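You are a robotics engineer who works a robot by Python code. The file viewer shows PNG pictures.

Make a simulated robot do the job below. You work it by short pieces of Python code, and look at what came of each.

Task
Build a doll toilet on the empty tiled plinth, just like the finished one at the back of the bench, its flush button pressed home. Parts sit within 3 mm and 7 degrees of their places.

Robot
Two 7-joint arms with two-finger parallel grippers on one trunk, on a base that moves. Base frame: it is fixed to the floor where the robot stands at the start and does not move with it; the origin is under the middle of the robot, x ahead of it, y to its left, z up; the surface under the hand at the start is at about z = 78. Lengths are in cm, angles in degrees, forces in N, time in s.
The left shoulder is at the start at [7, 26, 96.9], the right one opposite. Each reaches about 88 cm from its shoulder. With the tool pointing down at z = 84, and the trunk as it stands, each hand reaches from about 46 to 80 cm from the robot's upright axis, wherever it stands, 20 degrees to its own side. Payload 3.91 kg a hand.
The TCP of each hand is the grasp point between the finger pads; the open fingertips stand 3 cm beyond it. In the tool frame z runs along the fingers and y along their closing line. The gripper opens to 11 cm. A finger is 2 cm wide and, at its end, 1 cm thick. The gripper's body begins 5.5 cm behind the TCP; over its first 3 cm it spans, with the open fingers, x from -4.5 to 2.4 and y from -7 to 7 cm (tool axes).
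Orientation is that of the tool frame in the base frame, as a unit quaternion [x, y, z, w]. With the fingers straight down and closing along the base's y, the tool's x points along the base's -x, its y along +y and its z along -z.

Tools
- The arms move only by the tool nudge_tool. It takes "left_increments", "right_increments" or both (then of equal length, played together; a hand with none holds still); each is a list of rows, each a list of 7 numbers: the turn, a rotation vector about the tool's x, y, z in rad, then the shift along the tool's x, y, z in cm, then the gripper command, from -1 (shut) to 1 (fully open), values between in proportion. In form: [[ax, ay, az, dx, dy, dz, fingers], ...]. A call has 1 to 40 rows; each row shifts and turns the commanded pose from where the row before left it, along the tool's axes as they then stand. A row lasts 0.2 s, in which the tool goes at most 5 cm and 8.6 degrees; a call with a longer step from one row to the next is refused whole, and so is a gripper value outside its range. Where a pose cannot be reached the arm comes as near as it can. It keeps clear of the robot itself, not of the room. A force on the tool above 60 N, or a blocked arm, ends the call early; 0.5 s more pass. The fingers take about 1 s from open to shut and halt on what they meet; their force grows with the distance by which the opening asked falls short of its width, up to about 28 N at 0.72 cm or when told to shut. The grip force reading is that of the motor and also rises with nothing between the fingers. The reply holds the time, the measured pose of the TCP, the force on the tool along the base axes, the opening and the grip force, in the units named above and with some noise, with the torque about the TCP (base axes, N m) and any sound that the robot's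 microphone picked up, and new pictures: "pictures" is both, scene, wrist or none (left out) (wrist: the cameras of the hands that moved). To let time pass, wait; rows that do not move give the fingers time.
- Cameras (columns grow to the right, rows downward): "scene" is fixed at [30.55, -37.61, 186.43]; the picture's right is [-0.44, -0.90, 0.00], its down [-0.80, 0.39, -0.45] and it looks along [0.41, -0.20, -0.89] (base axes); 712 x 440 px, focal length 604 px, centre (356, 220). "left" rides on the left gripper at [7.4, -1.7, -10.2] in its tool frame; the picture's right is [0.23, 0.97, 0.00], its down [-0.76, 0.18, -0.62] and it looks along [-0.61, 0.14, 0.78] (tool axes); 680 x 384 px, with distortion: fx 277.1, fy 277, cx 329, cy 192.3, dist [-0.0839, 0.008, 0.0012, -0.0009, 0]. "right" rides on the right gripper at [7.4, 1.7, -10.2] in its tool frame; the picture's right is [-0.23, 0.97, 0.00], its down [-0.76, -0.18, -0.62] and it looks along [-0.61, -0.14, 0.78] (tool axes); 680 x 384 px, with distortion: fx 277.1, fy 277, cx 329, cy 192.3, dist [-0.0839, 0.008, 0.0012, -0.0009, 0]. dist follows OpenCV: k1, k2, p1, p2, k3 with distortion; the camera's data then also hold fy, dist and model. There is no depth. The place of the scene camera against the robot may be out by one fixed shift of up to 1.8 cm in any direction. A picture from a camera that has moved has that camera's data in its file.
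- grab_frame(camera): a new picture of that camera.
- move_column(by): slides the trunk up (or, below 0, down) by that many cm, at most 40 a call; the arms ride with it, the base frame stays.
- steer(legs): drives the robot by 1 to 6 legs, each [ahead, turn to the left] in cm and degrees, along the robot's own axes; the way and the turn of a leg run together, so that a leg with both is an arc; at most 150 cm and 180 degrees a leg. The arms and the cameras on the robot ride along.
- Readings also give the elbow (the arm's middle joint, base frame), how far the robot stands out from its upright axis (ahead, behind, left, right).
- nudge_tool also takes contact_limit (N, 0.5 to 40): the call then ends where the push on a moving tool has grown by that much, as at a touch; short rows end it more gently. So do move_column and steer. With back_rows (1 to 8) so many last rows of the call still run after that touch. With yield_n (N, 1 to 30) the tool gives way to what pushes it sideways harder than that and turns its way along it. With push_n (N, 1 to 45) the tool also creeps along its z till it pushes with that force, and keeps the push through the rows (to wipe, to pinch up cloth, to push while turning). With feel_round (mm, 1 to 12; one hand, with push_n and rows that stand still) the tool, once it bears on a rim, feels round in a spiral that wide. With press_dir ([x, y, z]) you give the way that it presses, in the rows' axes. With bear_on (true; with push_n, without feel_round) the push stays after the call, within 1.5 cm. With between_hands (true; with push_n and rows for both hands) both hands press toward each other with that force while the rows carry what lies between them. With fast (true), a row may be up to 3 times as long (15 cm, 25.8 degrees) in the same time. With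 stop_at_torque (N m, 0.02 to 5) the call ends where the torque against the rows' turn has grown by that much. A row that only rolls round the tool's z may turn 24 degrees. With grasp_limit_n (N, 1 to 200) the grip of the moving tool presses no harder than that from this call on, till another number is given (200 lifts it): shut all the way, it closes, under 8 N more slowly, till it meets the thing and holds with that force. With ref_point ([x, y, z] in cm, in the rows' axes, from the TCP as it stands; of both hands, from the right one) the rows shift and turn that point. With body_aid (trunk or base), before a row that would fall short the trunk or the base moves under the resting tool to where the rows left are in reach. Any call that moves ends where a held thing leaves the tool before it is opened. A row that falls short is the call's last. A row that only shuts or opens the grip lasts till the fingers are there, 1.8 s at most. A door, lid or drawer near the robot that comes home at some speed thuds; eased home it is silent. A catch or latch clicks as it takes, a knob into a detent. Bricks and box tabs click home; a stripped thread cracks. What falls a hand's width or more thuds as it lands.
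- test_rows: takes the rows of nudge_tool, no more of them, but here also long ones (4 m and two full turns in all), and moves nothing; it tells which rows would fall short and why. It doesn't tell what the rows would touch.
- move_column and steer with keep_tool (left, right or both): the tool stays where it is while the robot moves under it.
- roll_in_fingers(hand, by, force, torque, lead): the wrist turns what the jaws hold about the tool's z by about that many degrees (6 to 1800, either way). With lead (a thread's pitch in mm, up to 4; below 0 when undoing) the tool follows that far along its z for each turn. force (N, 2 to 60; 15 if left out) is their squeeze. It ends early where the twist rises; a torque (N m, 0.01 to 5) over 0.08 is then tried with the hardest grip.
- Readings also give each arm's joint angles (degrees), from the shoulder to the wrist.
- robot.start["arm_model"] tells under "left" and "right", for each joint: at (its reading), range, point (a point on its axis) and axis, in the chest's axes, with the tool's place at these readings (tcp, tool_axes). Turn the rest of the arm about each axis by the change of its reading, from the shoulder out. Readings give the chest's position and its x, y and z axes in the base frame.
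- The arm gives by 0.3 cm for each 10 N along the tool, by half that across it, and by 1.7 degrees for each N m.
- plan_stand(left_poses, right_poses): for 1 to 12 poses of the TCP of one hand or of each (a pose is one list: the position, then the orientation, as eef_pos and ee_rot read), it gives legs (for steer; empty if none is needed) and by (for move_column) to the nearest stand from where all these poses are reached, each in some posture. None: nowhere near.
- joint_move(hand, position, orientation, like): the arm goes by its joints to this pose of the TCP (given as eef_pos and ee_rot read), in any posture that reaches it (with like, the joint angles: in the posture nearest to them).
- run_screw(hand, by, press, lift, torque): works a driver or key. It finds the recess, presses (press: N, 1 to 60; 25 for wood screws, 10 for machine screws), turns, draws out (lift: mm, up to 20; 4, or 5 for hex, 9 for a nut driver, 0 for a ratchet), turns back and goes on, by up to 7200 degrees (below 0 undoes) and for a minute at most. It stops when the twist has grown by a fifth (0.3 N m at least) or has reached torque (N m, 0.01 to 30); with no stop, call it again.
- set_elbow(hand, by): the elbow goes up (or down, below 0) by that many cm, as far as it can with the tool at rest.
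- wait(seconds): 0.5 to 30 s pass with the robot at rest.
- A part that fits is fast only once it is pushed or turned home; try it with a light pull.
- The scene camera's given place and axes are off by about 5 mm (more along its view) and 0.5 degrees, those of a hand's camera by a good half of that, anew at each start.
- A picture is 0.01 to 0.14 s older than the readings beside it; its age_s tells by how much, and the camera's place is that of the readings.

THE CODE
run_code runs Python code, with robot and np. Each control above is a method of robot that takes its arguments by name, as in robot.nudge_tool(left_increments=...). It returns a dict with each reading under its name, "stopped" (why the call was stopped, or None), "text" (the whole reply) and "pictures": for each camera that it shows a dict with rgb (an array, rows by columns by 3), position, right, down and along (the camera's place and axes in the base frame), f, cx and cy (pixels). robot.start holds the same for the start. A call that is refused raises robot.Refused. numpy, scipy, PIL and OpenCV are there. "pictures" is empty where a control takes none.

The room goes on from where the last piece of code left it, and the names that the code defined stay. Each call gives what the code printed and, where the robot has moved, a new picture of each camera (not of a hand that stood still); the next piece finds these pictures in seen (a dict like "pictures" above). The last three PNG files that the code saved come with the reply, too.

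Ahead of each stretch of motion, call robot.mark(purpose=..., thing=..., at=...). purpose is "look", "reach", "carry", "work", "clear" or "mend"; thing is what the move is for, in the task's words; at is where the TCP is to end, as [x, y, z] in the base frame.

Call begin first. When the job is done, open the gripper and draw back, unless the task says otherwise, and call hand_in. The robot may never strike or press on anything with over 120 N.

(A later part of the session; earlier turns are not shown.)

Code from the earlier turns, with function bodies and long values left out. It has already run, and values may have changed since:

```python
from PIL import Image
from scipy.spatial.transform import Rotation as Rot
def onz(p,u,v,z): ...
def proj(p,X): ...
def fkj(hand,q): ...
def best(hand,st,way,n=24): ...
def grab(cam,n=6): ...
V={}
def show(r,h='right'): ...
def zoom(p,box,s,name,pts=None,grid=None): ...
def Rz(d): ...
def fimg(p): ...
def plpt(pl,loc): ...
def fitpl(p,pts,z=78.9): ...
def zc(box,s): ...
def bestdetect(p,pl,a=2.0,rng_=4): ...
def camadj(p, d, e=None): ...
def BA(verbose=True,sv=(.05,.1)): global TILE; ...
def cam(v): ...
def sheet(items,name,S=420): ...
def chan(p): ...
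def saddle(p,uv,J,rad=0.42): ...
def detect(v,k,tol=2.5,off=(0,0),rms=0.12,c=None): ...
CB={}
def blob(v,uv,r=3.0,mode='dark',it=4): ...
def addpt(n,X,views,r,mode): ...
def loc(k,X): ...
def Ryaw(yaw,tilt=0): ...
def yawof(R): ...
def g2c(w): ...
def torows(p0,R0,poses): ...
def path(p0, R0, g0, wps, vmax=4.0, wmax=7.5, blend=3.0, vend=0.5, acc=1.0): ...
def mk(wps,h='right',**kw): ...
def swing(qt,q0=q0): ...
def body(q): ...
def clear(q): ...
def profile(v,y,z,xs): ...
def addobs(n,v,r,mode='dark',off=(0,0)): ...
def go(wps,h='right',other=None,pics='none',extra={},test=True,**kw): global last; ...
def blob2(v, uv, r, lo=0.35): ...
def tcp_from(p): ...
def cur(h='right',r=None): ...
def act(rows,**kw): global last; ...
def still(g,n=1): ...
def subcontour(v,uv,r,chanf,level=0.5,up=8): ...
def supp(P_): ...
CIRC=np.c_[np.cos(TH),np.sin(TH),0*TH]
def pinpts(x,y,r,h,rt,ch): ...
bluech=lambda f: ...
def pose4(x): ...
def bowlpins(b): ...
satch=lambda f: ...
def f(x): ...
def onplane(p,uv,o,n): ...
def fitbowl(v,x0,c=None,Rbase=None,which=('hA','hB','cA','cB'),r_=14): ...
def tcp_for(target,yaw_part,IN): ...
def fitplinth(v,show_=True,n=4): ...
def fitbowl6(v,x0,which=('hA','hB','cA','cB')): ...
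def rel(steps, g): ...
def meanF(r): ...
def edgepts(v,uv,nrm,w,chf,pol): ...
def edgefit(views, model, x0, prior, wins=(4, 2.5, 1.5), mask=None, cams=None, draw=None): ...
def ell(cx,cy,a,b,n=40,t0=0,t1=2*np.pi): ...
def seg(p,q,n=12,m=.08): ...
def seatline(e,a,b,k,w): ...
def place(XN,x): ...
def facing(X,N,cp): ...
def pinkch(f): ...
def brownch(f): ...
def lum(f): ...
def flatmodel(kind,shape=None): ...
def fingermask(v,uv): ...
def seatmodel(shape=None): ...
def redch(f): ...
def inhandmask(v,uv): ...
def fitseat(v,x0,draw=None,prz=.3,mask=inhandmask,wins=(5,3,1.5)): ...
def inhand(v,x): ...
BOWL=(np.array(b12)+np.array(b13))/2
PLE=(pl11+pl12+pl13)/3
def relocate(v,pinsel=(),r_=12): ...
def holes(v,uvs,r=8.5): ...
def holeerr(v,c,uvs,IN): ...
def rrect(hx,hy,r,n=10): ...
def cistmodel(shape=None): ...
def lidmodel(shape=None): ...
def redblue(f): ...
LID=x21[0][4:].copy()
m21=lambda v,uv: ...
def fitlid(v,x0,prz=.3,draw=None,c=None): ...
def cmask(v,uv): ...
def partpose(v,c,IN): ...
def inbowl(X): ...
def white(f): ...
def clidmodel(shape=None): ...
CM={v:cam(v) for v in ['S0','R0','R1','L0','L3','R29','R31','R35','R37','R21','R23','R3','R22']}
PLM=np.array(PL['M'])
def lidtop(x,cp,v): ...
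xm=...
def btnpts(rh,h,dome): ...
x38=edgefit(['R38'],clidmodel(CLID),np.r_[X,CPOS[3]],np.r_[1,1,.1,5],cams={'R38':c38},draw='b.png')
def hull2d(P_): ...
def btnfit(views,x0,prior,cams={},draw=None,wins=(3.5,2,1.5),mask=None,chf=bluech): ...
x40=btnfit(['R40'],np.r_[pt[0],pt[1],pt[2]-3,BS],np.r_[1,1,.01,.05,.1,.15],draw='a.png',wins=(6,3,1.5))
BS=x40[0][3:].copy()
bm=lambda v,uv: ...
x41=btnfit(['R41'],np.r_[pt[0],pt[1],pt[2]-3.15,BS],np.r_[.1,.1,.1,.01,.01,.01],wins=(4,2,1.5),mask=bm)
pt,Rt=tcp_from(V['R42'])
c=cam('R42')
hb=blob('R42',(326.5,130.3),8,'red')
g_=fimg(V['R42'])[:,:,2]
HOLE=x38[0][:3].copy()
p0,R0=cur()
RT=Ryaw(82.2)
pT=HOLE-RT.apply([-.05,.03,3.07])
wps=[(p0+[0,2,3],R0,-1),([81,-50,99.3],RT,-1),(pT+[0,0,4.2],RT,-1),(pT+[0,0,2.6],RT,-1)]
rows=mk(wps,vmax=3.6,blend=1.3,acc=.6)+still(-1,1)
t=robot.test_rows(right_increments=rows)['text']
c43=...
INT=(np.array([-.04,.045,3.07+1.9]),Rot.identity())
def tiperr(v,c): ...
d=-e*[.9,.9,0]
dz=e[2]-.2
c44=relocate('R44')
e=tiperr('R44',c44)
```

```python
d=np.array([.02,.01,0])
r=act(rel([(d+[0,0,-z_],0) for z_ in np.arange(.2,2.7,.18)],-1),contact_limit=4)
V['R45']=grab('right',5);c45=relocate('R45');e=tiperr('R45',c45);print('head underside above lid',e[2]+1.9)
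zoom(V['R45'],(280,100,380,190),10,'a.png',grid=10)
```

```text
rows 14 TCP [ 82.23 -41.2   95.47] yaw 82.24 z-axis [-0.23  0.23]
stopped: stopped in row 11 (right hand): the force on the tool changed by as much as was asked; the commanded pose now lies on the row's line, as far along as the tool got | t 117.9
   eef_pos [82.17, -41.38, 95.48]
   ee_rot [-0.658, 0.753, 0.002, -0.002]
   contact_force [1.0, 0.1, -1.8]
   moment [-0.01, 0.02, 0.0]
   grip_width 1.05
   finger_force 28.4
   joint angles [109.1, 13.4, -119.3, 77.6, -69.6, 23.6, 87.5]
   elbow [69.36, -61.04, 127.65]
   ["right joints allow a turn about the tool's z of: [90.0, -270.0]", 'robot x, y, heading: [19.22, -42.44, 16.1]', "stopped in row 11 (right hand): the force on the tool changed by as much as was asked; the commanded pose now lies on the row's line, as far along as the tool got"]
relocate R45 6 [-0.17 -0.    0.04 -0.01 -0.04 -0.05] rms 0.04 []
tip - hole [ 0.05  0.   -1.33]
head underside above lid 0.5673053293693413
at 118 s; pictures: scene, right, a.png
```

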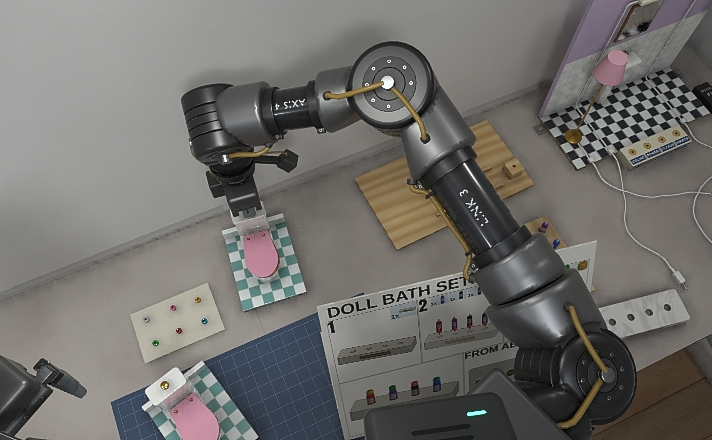

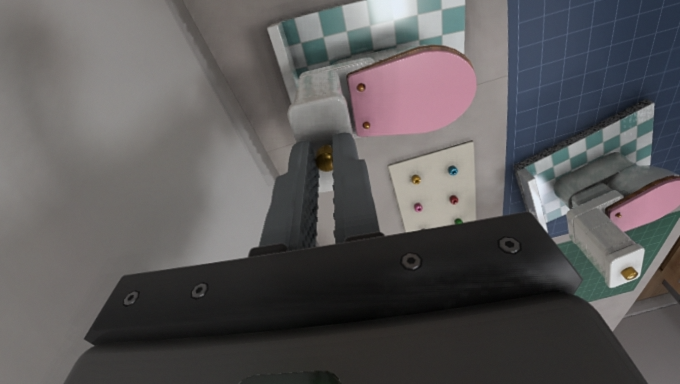

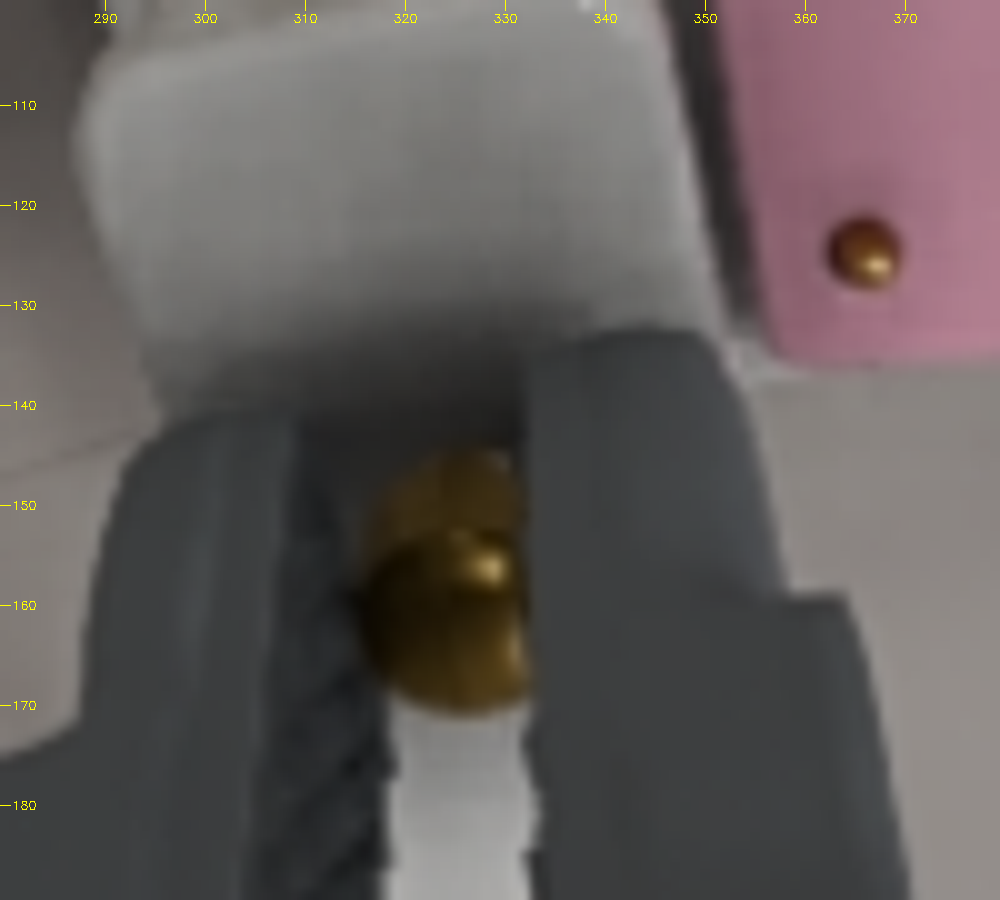

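```python
robot.mark(purpose='work',thing='flush button',at=[82.23,-41.2,94.9])
r=act(still(-1,7),push_n=15);print(meanF(r))
V['R46']=grab('right',5);c46=relocate('R46');e=tiperr('R46',c46);print('head underside above lid',e[2]+1.9)
Image.fromarray(np.hstack([zoom(V[v],(285,100,370,190),8,None,grid=10) for v in ['R45','R46']])).save('a.png')
```

```text
rows 7 TCP [ 82.32 -41.32  94.85] yaw 82.23 z-axis [0.22 0.31]
stopped: None | t 119.4
   eef_pos [82.18, -41.34, 94.84]
   ee_rot [-0.658, 0.753, 0.001, 0.001]
   contact_force [1.0, -2.0, 14.6]
   moment [0.01, -0.02, -0.02]
   grip_width 1.05
   finger_force 28.1
   joint angles [108.3, 13.5, -119.2, 77.6, -69.1, 22.6, 87.6]
   elbow [69.56, -61.18, 127.39]
   ["right joints allow a turn about the tool's z of: [90.0, -270.0]", 'robot x, y, heading: [19.22, -42.44, 16.1]', 'heard: snap']
[-0.08, -0.86, 8.7]
relocate R46 7 [-0.02  0.09  0.07 -0.06 -0.02  0.02] rms 0.08 []
tip - hole [ 0.06  0.04 -1.91]
head underside above lid -0.009270222775347836
at 119 s; pictures: scene, right, a.png
```

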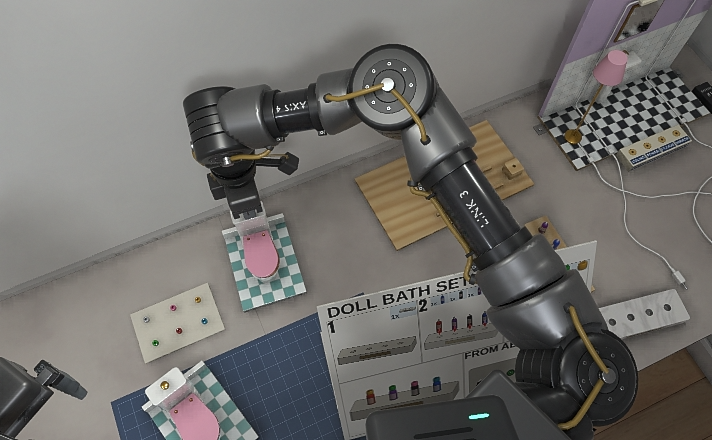

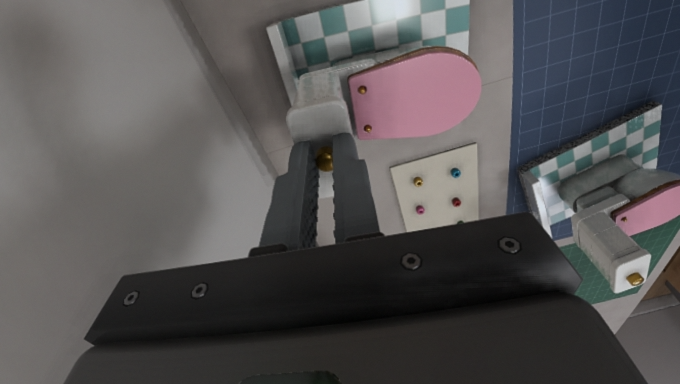

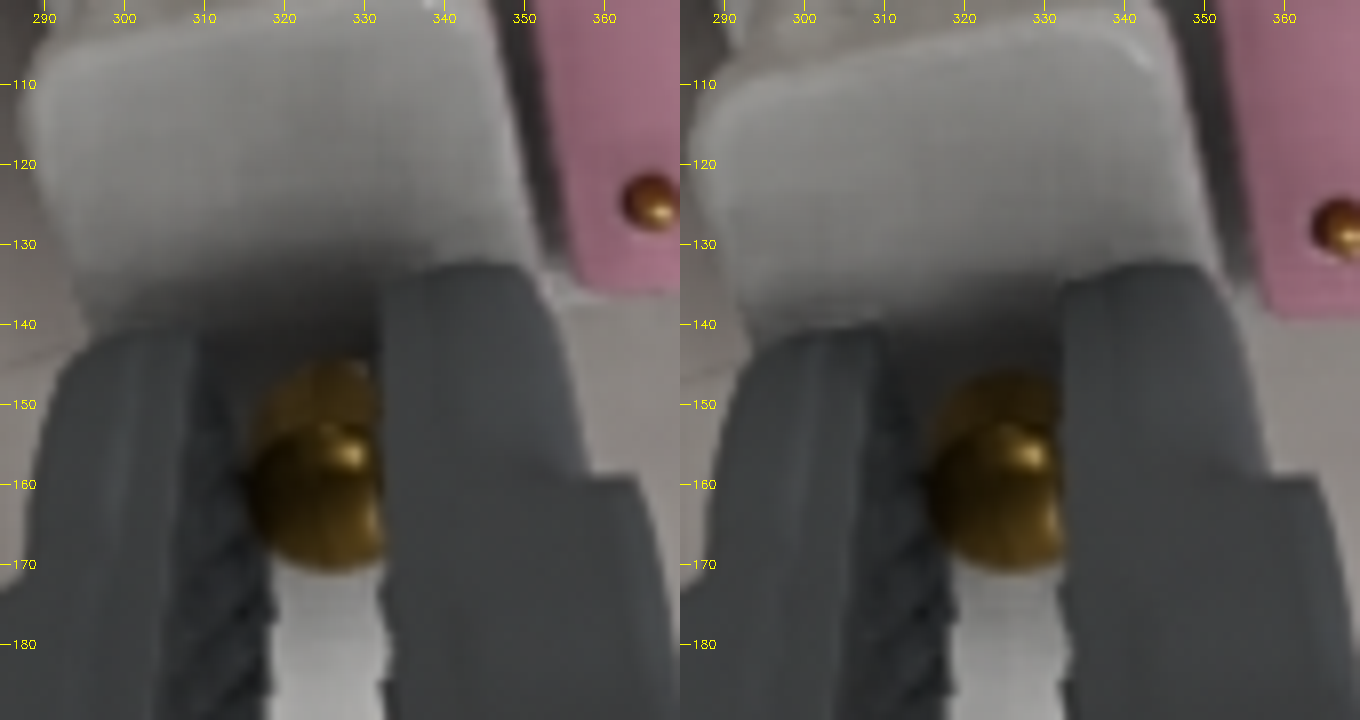

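```python
robot.mark(purpose='clear',thing='flush button',at=[78,-52,103])
g=g2c(3.6)
r=act(still(g))
V['R47']=grab('right',5);c47=relocate('R47')
x47=btnfit(['R47'],np.r_[HOLE,BS],np.r_[.5,.5,.5,.005,.01,.01],cams={'R47':c47},draw='b.png');print('button base rel lid hole',x47[0][:3]-HOLE,x47)
p0,R0=cur()
rows=mk([(p0+[0,0,4.5],R0,g2c(6)),([78,-52,103],Ryaw(82.2),1)],vmax=3,blend=1.5)+still(1)
t=robot.test_rows(right_increments=rows)['text'];print(t)
if 'short' not in t:
    r=act(rows);V['R48']=grab('right',6);zoom(V['R48'],(290,70,480,230),6,'a.png',grid=10)
```

```text
rows 1 TCP [ 82.42 -41.3   94.84] yaw 82.27 z-axis [0.   0.22]
stopped: None | t 120.9
   eef_pos [82.27, -41.24, 94.86]
   ee_rot [-0.658, 0.753, 0.002, 0.001]
   contact_force [0.0, 0.4, 0.6]
   moment [0.0, 0.02, -0.01]
   grip_width 3.54
   finger_force 0.0
   joint angles [108.4, 13.4, -119.2, 77.4, -69.3, 22.8, 87.4]
   elbow [69.56, -61.01, 127.38]
   ["right joints allow a turn about the tool's z of: [90.0, -270.0]", 'robot x, y, heading: [19.22, -42.44, 16.1]']
relocate R47 7 [-0.07  0.14  0.13 -0.09 -0.03 -0.  ] rms 0.07 []
button base rel lid hole [ 0.03 -0.12  0.13] (array([ 82.36, -41.29,  91.93,   0.58,   0.97,   0.25]), 0.16)
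every row is in reach
rows 9 TCP [ 77.96 -51.98 102.03] yaw 81.94 z-axis [-0.22 -0.07]
stopped: None | t 123.1
   eef_pos [77.88, -51.91, 102.2]
   ee_rot [-0.656, 0.755, 0.001, -0.003]
   contact_force [0.2, -0.3, 0.4]
   moment [-0.02, -0.02, 0.02]
   grip_width 10.76
   finger_force 0.1
   joint angles [121.5, 30.0, -119.8, 100.8, -72.4, 24.4, 91.5]
   elbow [66.64, -72.82, 133.27]
   ["right joints allow a turn about the tool's z of: [80.0, -270.0]", 'robot x, y, heading: [19.22, -42.44, 16.1]']
at 123 s; pictures: scene, right, b.png, a.png
```

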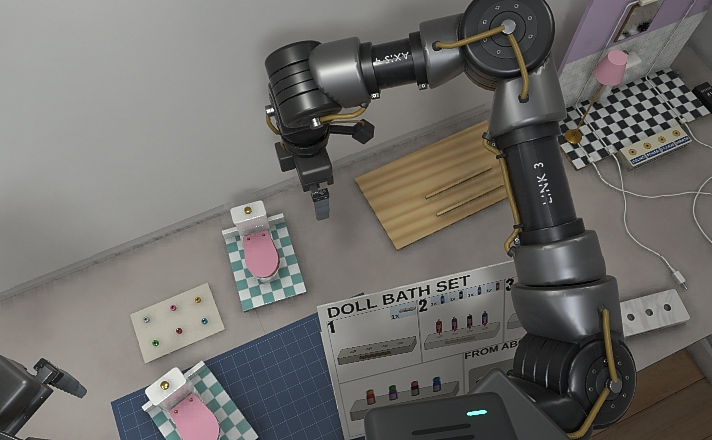

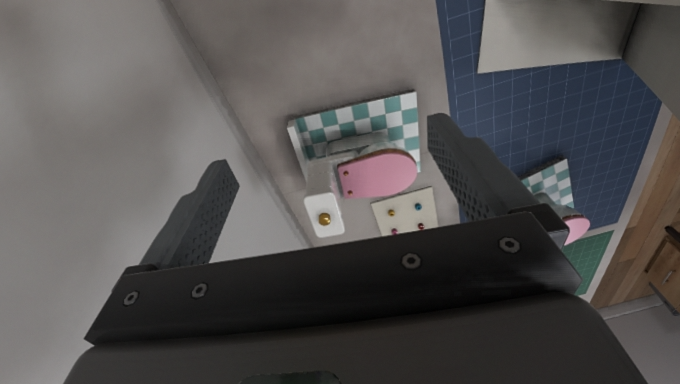

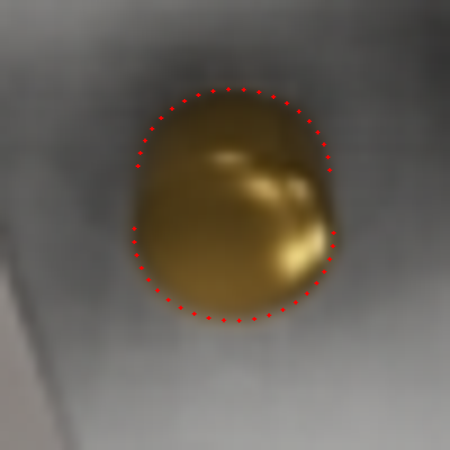

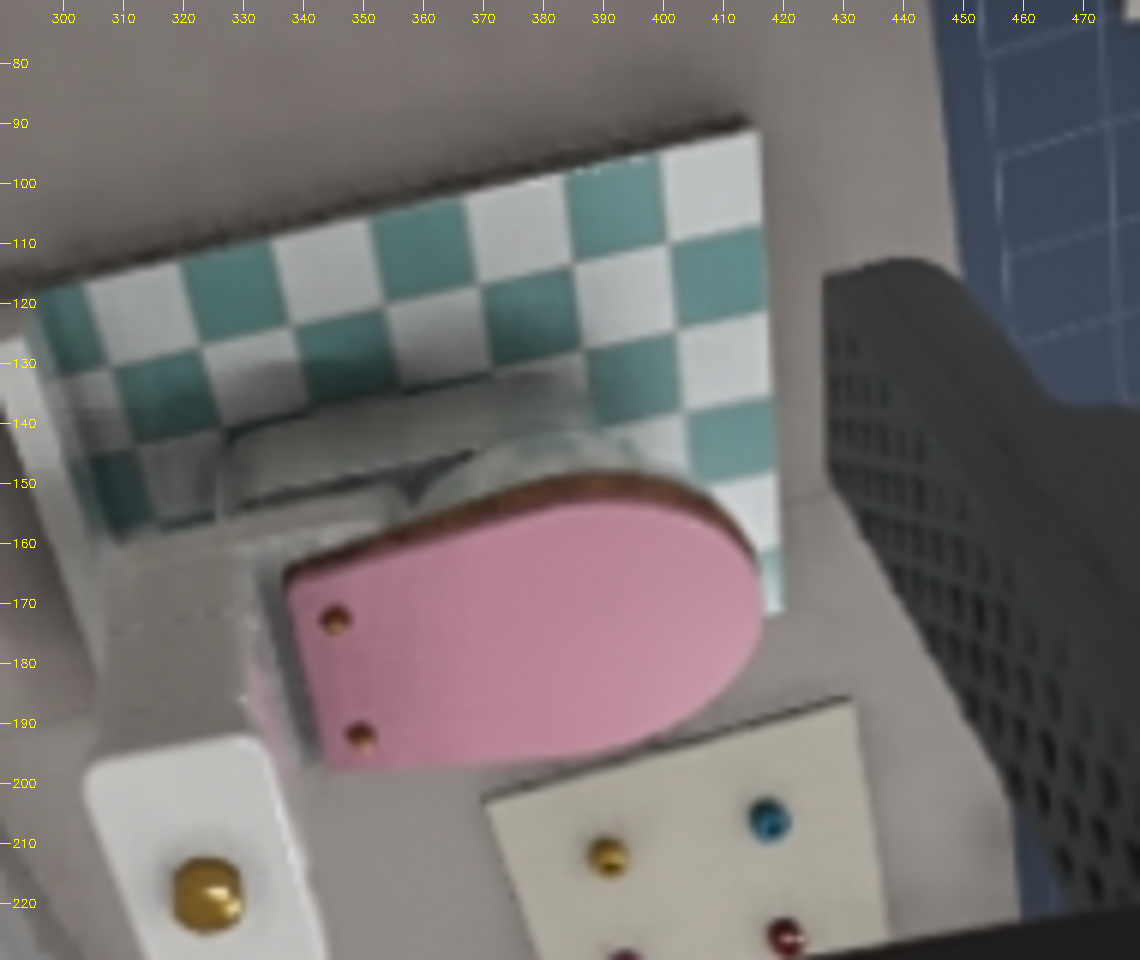

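```python
V['S2']=grab('scene',10);V['L6']=grab('left',6)
cs={v:relocate(v) for v in ['R48','S2','L6']};cs['R47']=c47;cs['R43']=c43
def inE(x): return ((np.array(x[:3])-PLE[:3])@Rz(PLE[3])).round(2),round(x[3]-PLE[3],1)
def inM(x): return ((np.array(x[:3])-PLM[:3])@Rz(PLM[3])).round(2),round(x[3]-PLM[3],1)
a=edgefit(['R48','S2','L6'],lidmodel(LID),np.r_[BOWL[:3]+[0,0,.9],BOWL[3]],np.r_[1,1,1,5],cams=cs,wins=(2.5,1.5));print('pink lid, mine ',inE(a[0]),a[1:])
a=edgefit(['R0','R1','S0','L3'],lidmodel(LID),np.r_[plpt(PLM,[10,0,7.5])[0],PLM[3]],np.r_[1,1,1,5],cams=CM,wins=(2.5,1.5));print('pink lid, model',inM(a[0]),a[1:])
a=edgefit(['R48','S2','L6'],lidtop,np.r_[HOLE,BOWL[3]],np.r_[1,1,1,5],cams=cs,wins=(3,2,1.5));print('cistern lid, mine ',inE(a[0]),a[1:]);print('cistern lid, model',inM(xm[0]))
a=btnfit(['R47','R48','S2','L6'],np.r_[HOLE,BS],np.r_[1,1,1,.005,.01,.01],cams=cs,draw='b.png');print('button base, mine ',inE(a[0])[0],a[1])
a=btnfit(['R0','R29','R35','S0','L3'],np.r_[plpt(PLM,[12.7,0,12.4])[0],BS],np.r_[1,1,1,.005,.01,.01],cams=CM);print('button base, model',inM(a[0])[0],a[1])
print('plinth shift px',np.mean([np.array(u)-CB[('S0','E')][k] for k,u in fitplinth('S2',False)[1].items() if k in CB[('S0','E')]],0))
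df=np.abs(fimg(V['S2'])-fimg(V['S0'])).max(2);Image.fromarray(np.vstack([V['S2']['rgb'],np.repeat(np.clip(df*3,0,255).astype(np.uint8)[:,:,None],3,2)])).save('a.png')
Image.fromarray(np.hstack([zoom(V['S2'],(205,190,325,320),6,None),zoom(V['L6'],(30,0,160,130),6,None)])).save('c.png')
```

```text
relocate R48 11 [-0.02  0.18 -0.01 -0.09  0.01 -0.02] rms 0.04 []
relocate S2 17 [-0.04 -0.03  0.11  0.03 -0.01  0.04] rms 0.05 []
relocate L6 11 [-0.12  0.04  0.06  0.01  0.02 -0.06] rms 0.16 []
pink lid, mine  (array([ 9.98, -0.07,  7.38]), -1.7) (300, 0.38)
pink lid, model (array([ 9.94, -0.01,  7.48]), -0.0) (386, 0.34)
cistern lid, mine  (array([12.69, -0.04, 12.3 ]), -0.2) (132, 0.19)
cistern lid, model (array([12.68,  0.01, 12.39]), 0.3)
button base, mine  [12.73 -0.09 12.4 ] 0.2
button base, model [12.7   0.01 12.49] 0.18
plinth shift px [-0.04 -0.01]
at 123 s; pictures: b.png, a.png, c.png
```

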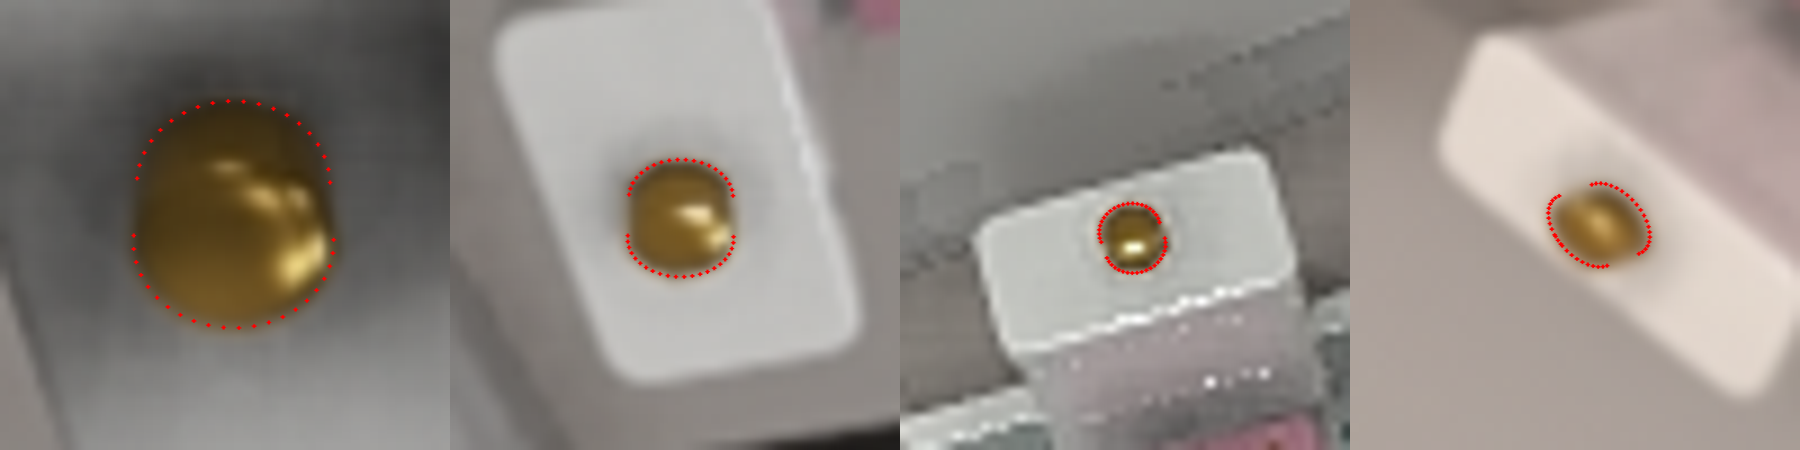

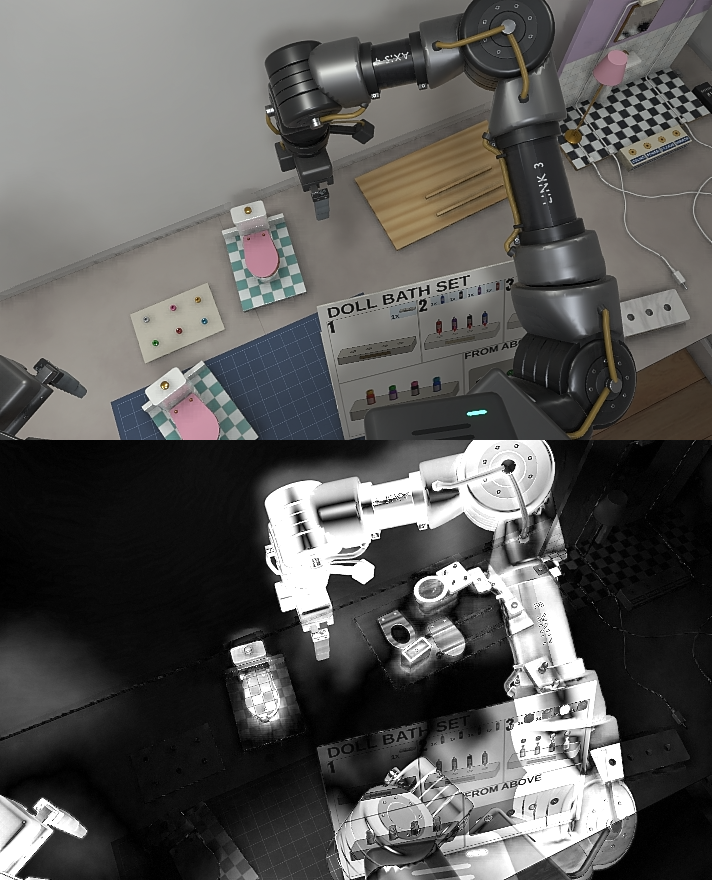

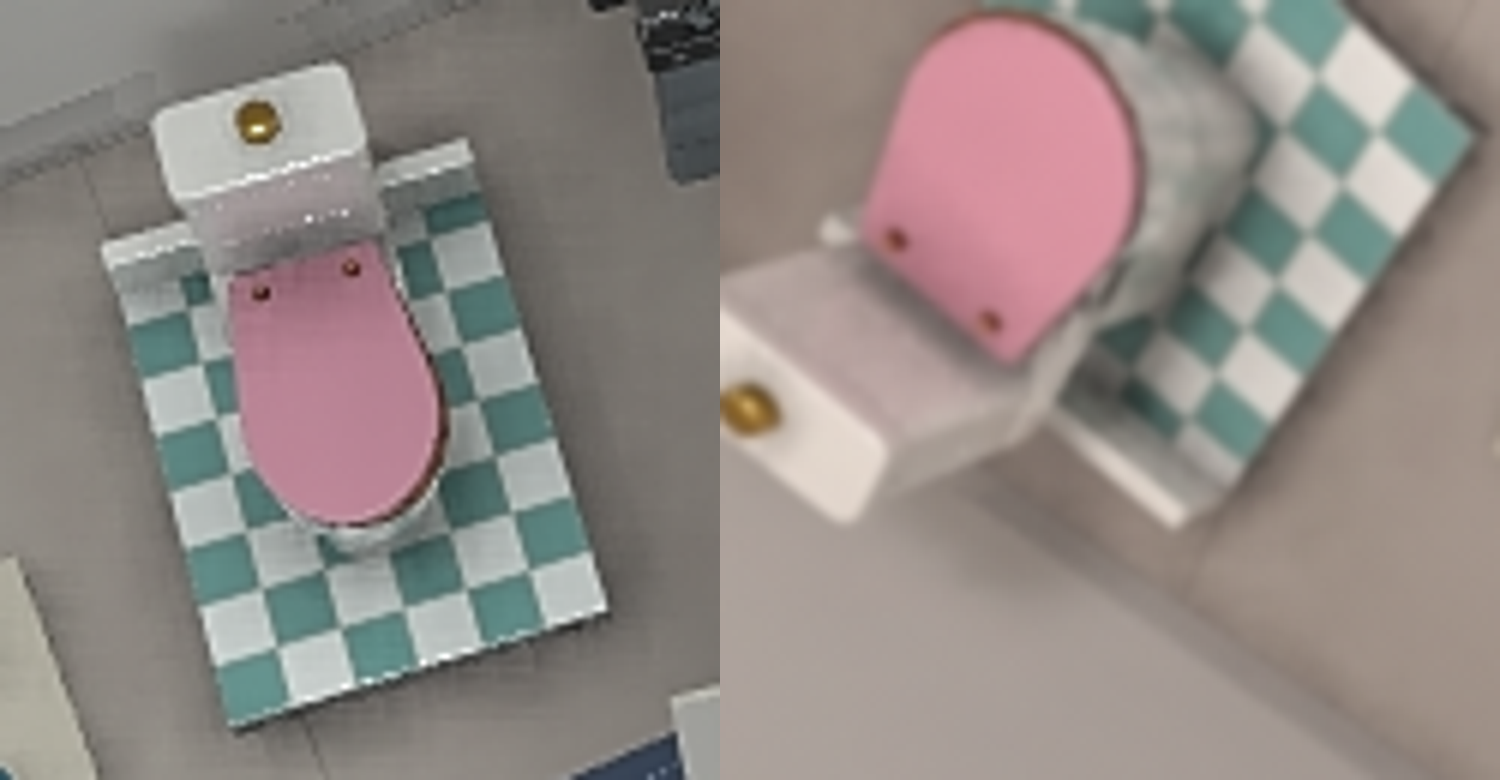

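```python
def seatedge(x,cp,v):
    X,N=place(seatline(4.25,3.55,2.85,.8,2.22),x);d=cp-X;d[:,2]=0;fc=(d*N).sum(1)/np.linalg.norm(d,axis=1)>.35
    return [(X-[0,0,.35],N,fc,brownch,-1)]
a=edgefit(['R48','R43','R46','S2'],seatedge,np.r_[BOWL[:3]+[0,0,.4],BOWL[3]],np.r_[.08,.08,.02,3],cams={**cs,'R46':c46},wins=(2.5,1.5),draw='a.png')
print('seat hinge',inE(a[0]),a[1:],'seat middle',((plpt(a[0],[-3.5,0,0])[0]-PLE[:3])@Rz(PLE[3])).round(2))
```

```text
seat hinge (array([ 9.95, -0.09,  7.03]), 0.8) (93, 0.23) seat middle [ 6.45 -0.14  7.03]
at 123 s; pictures: a.png
```

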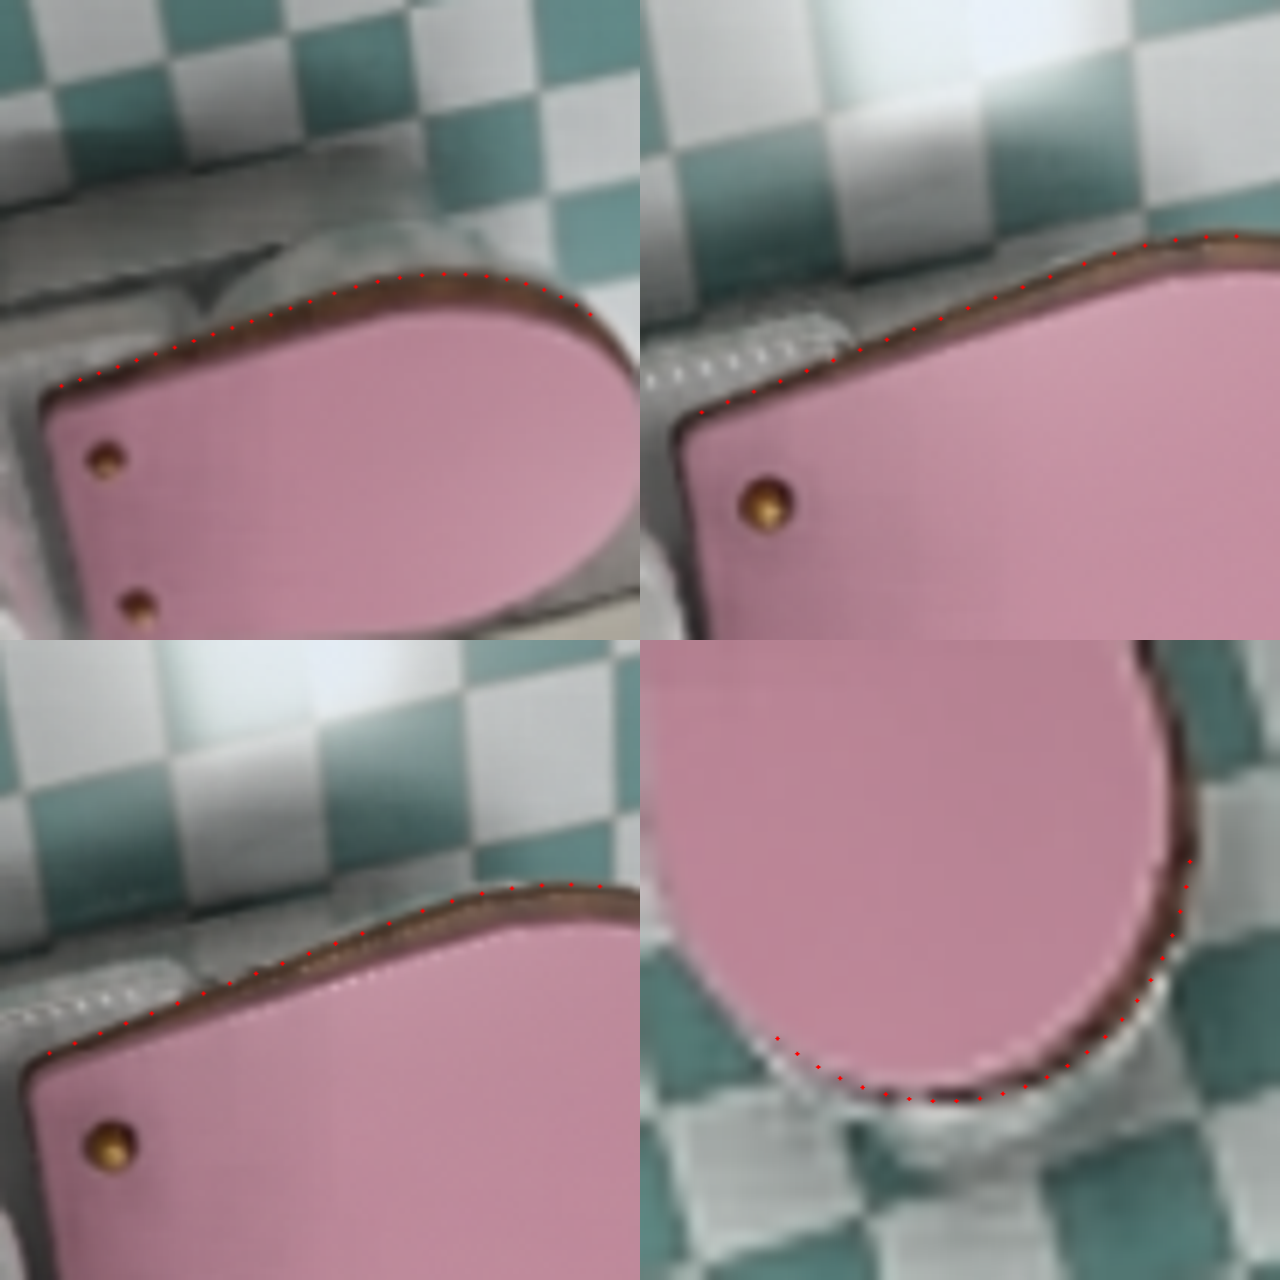

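Request:
hand_in()

```text
Handed in.
```

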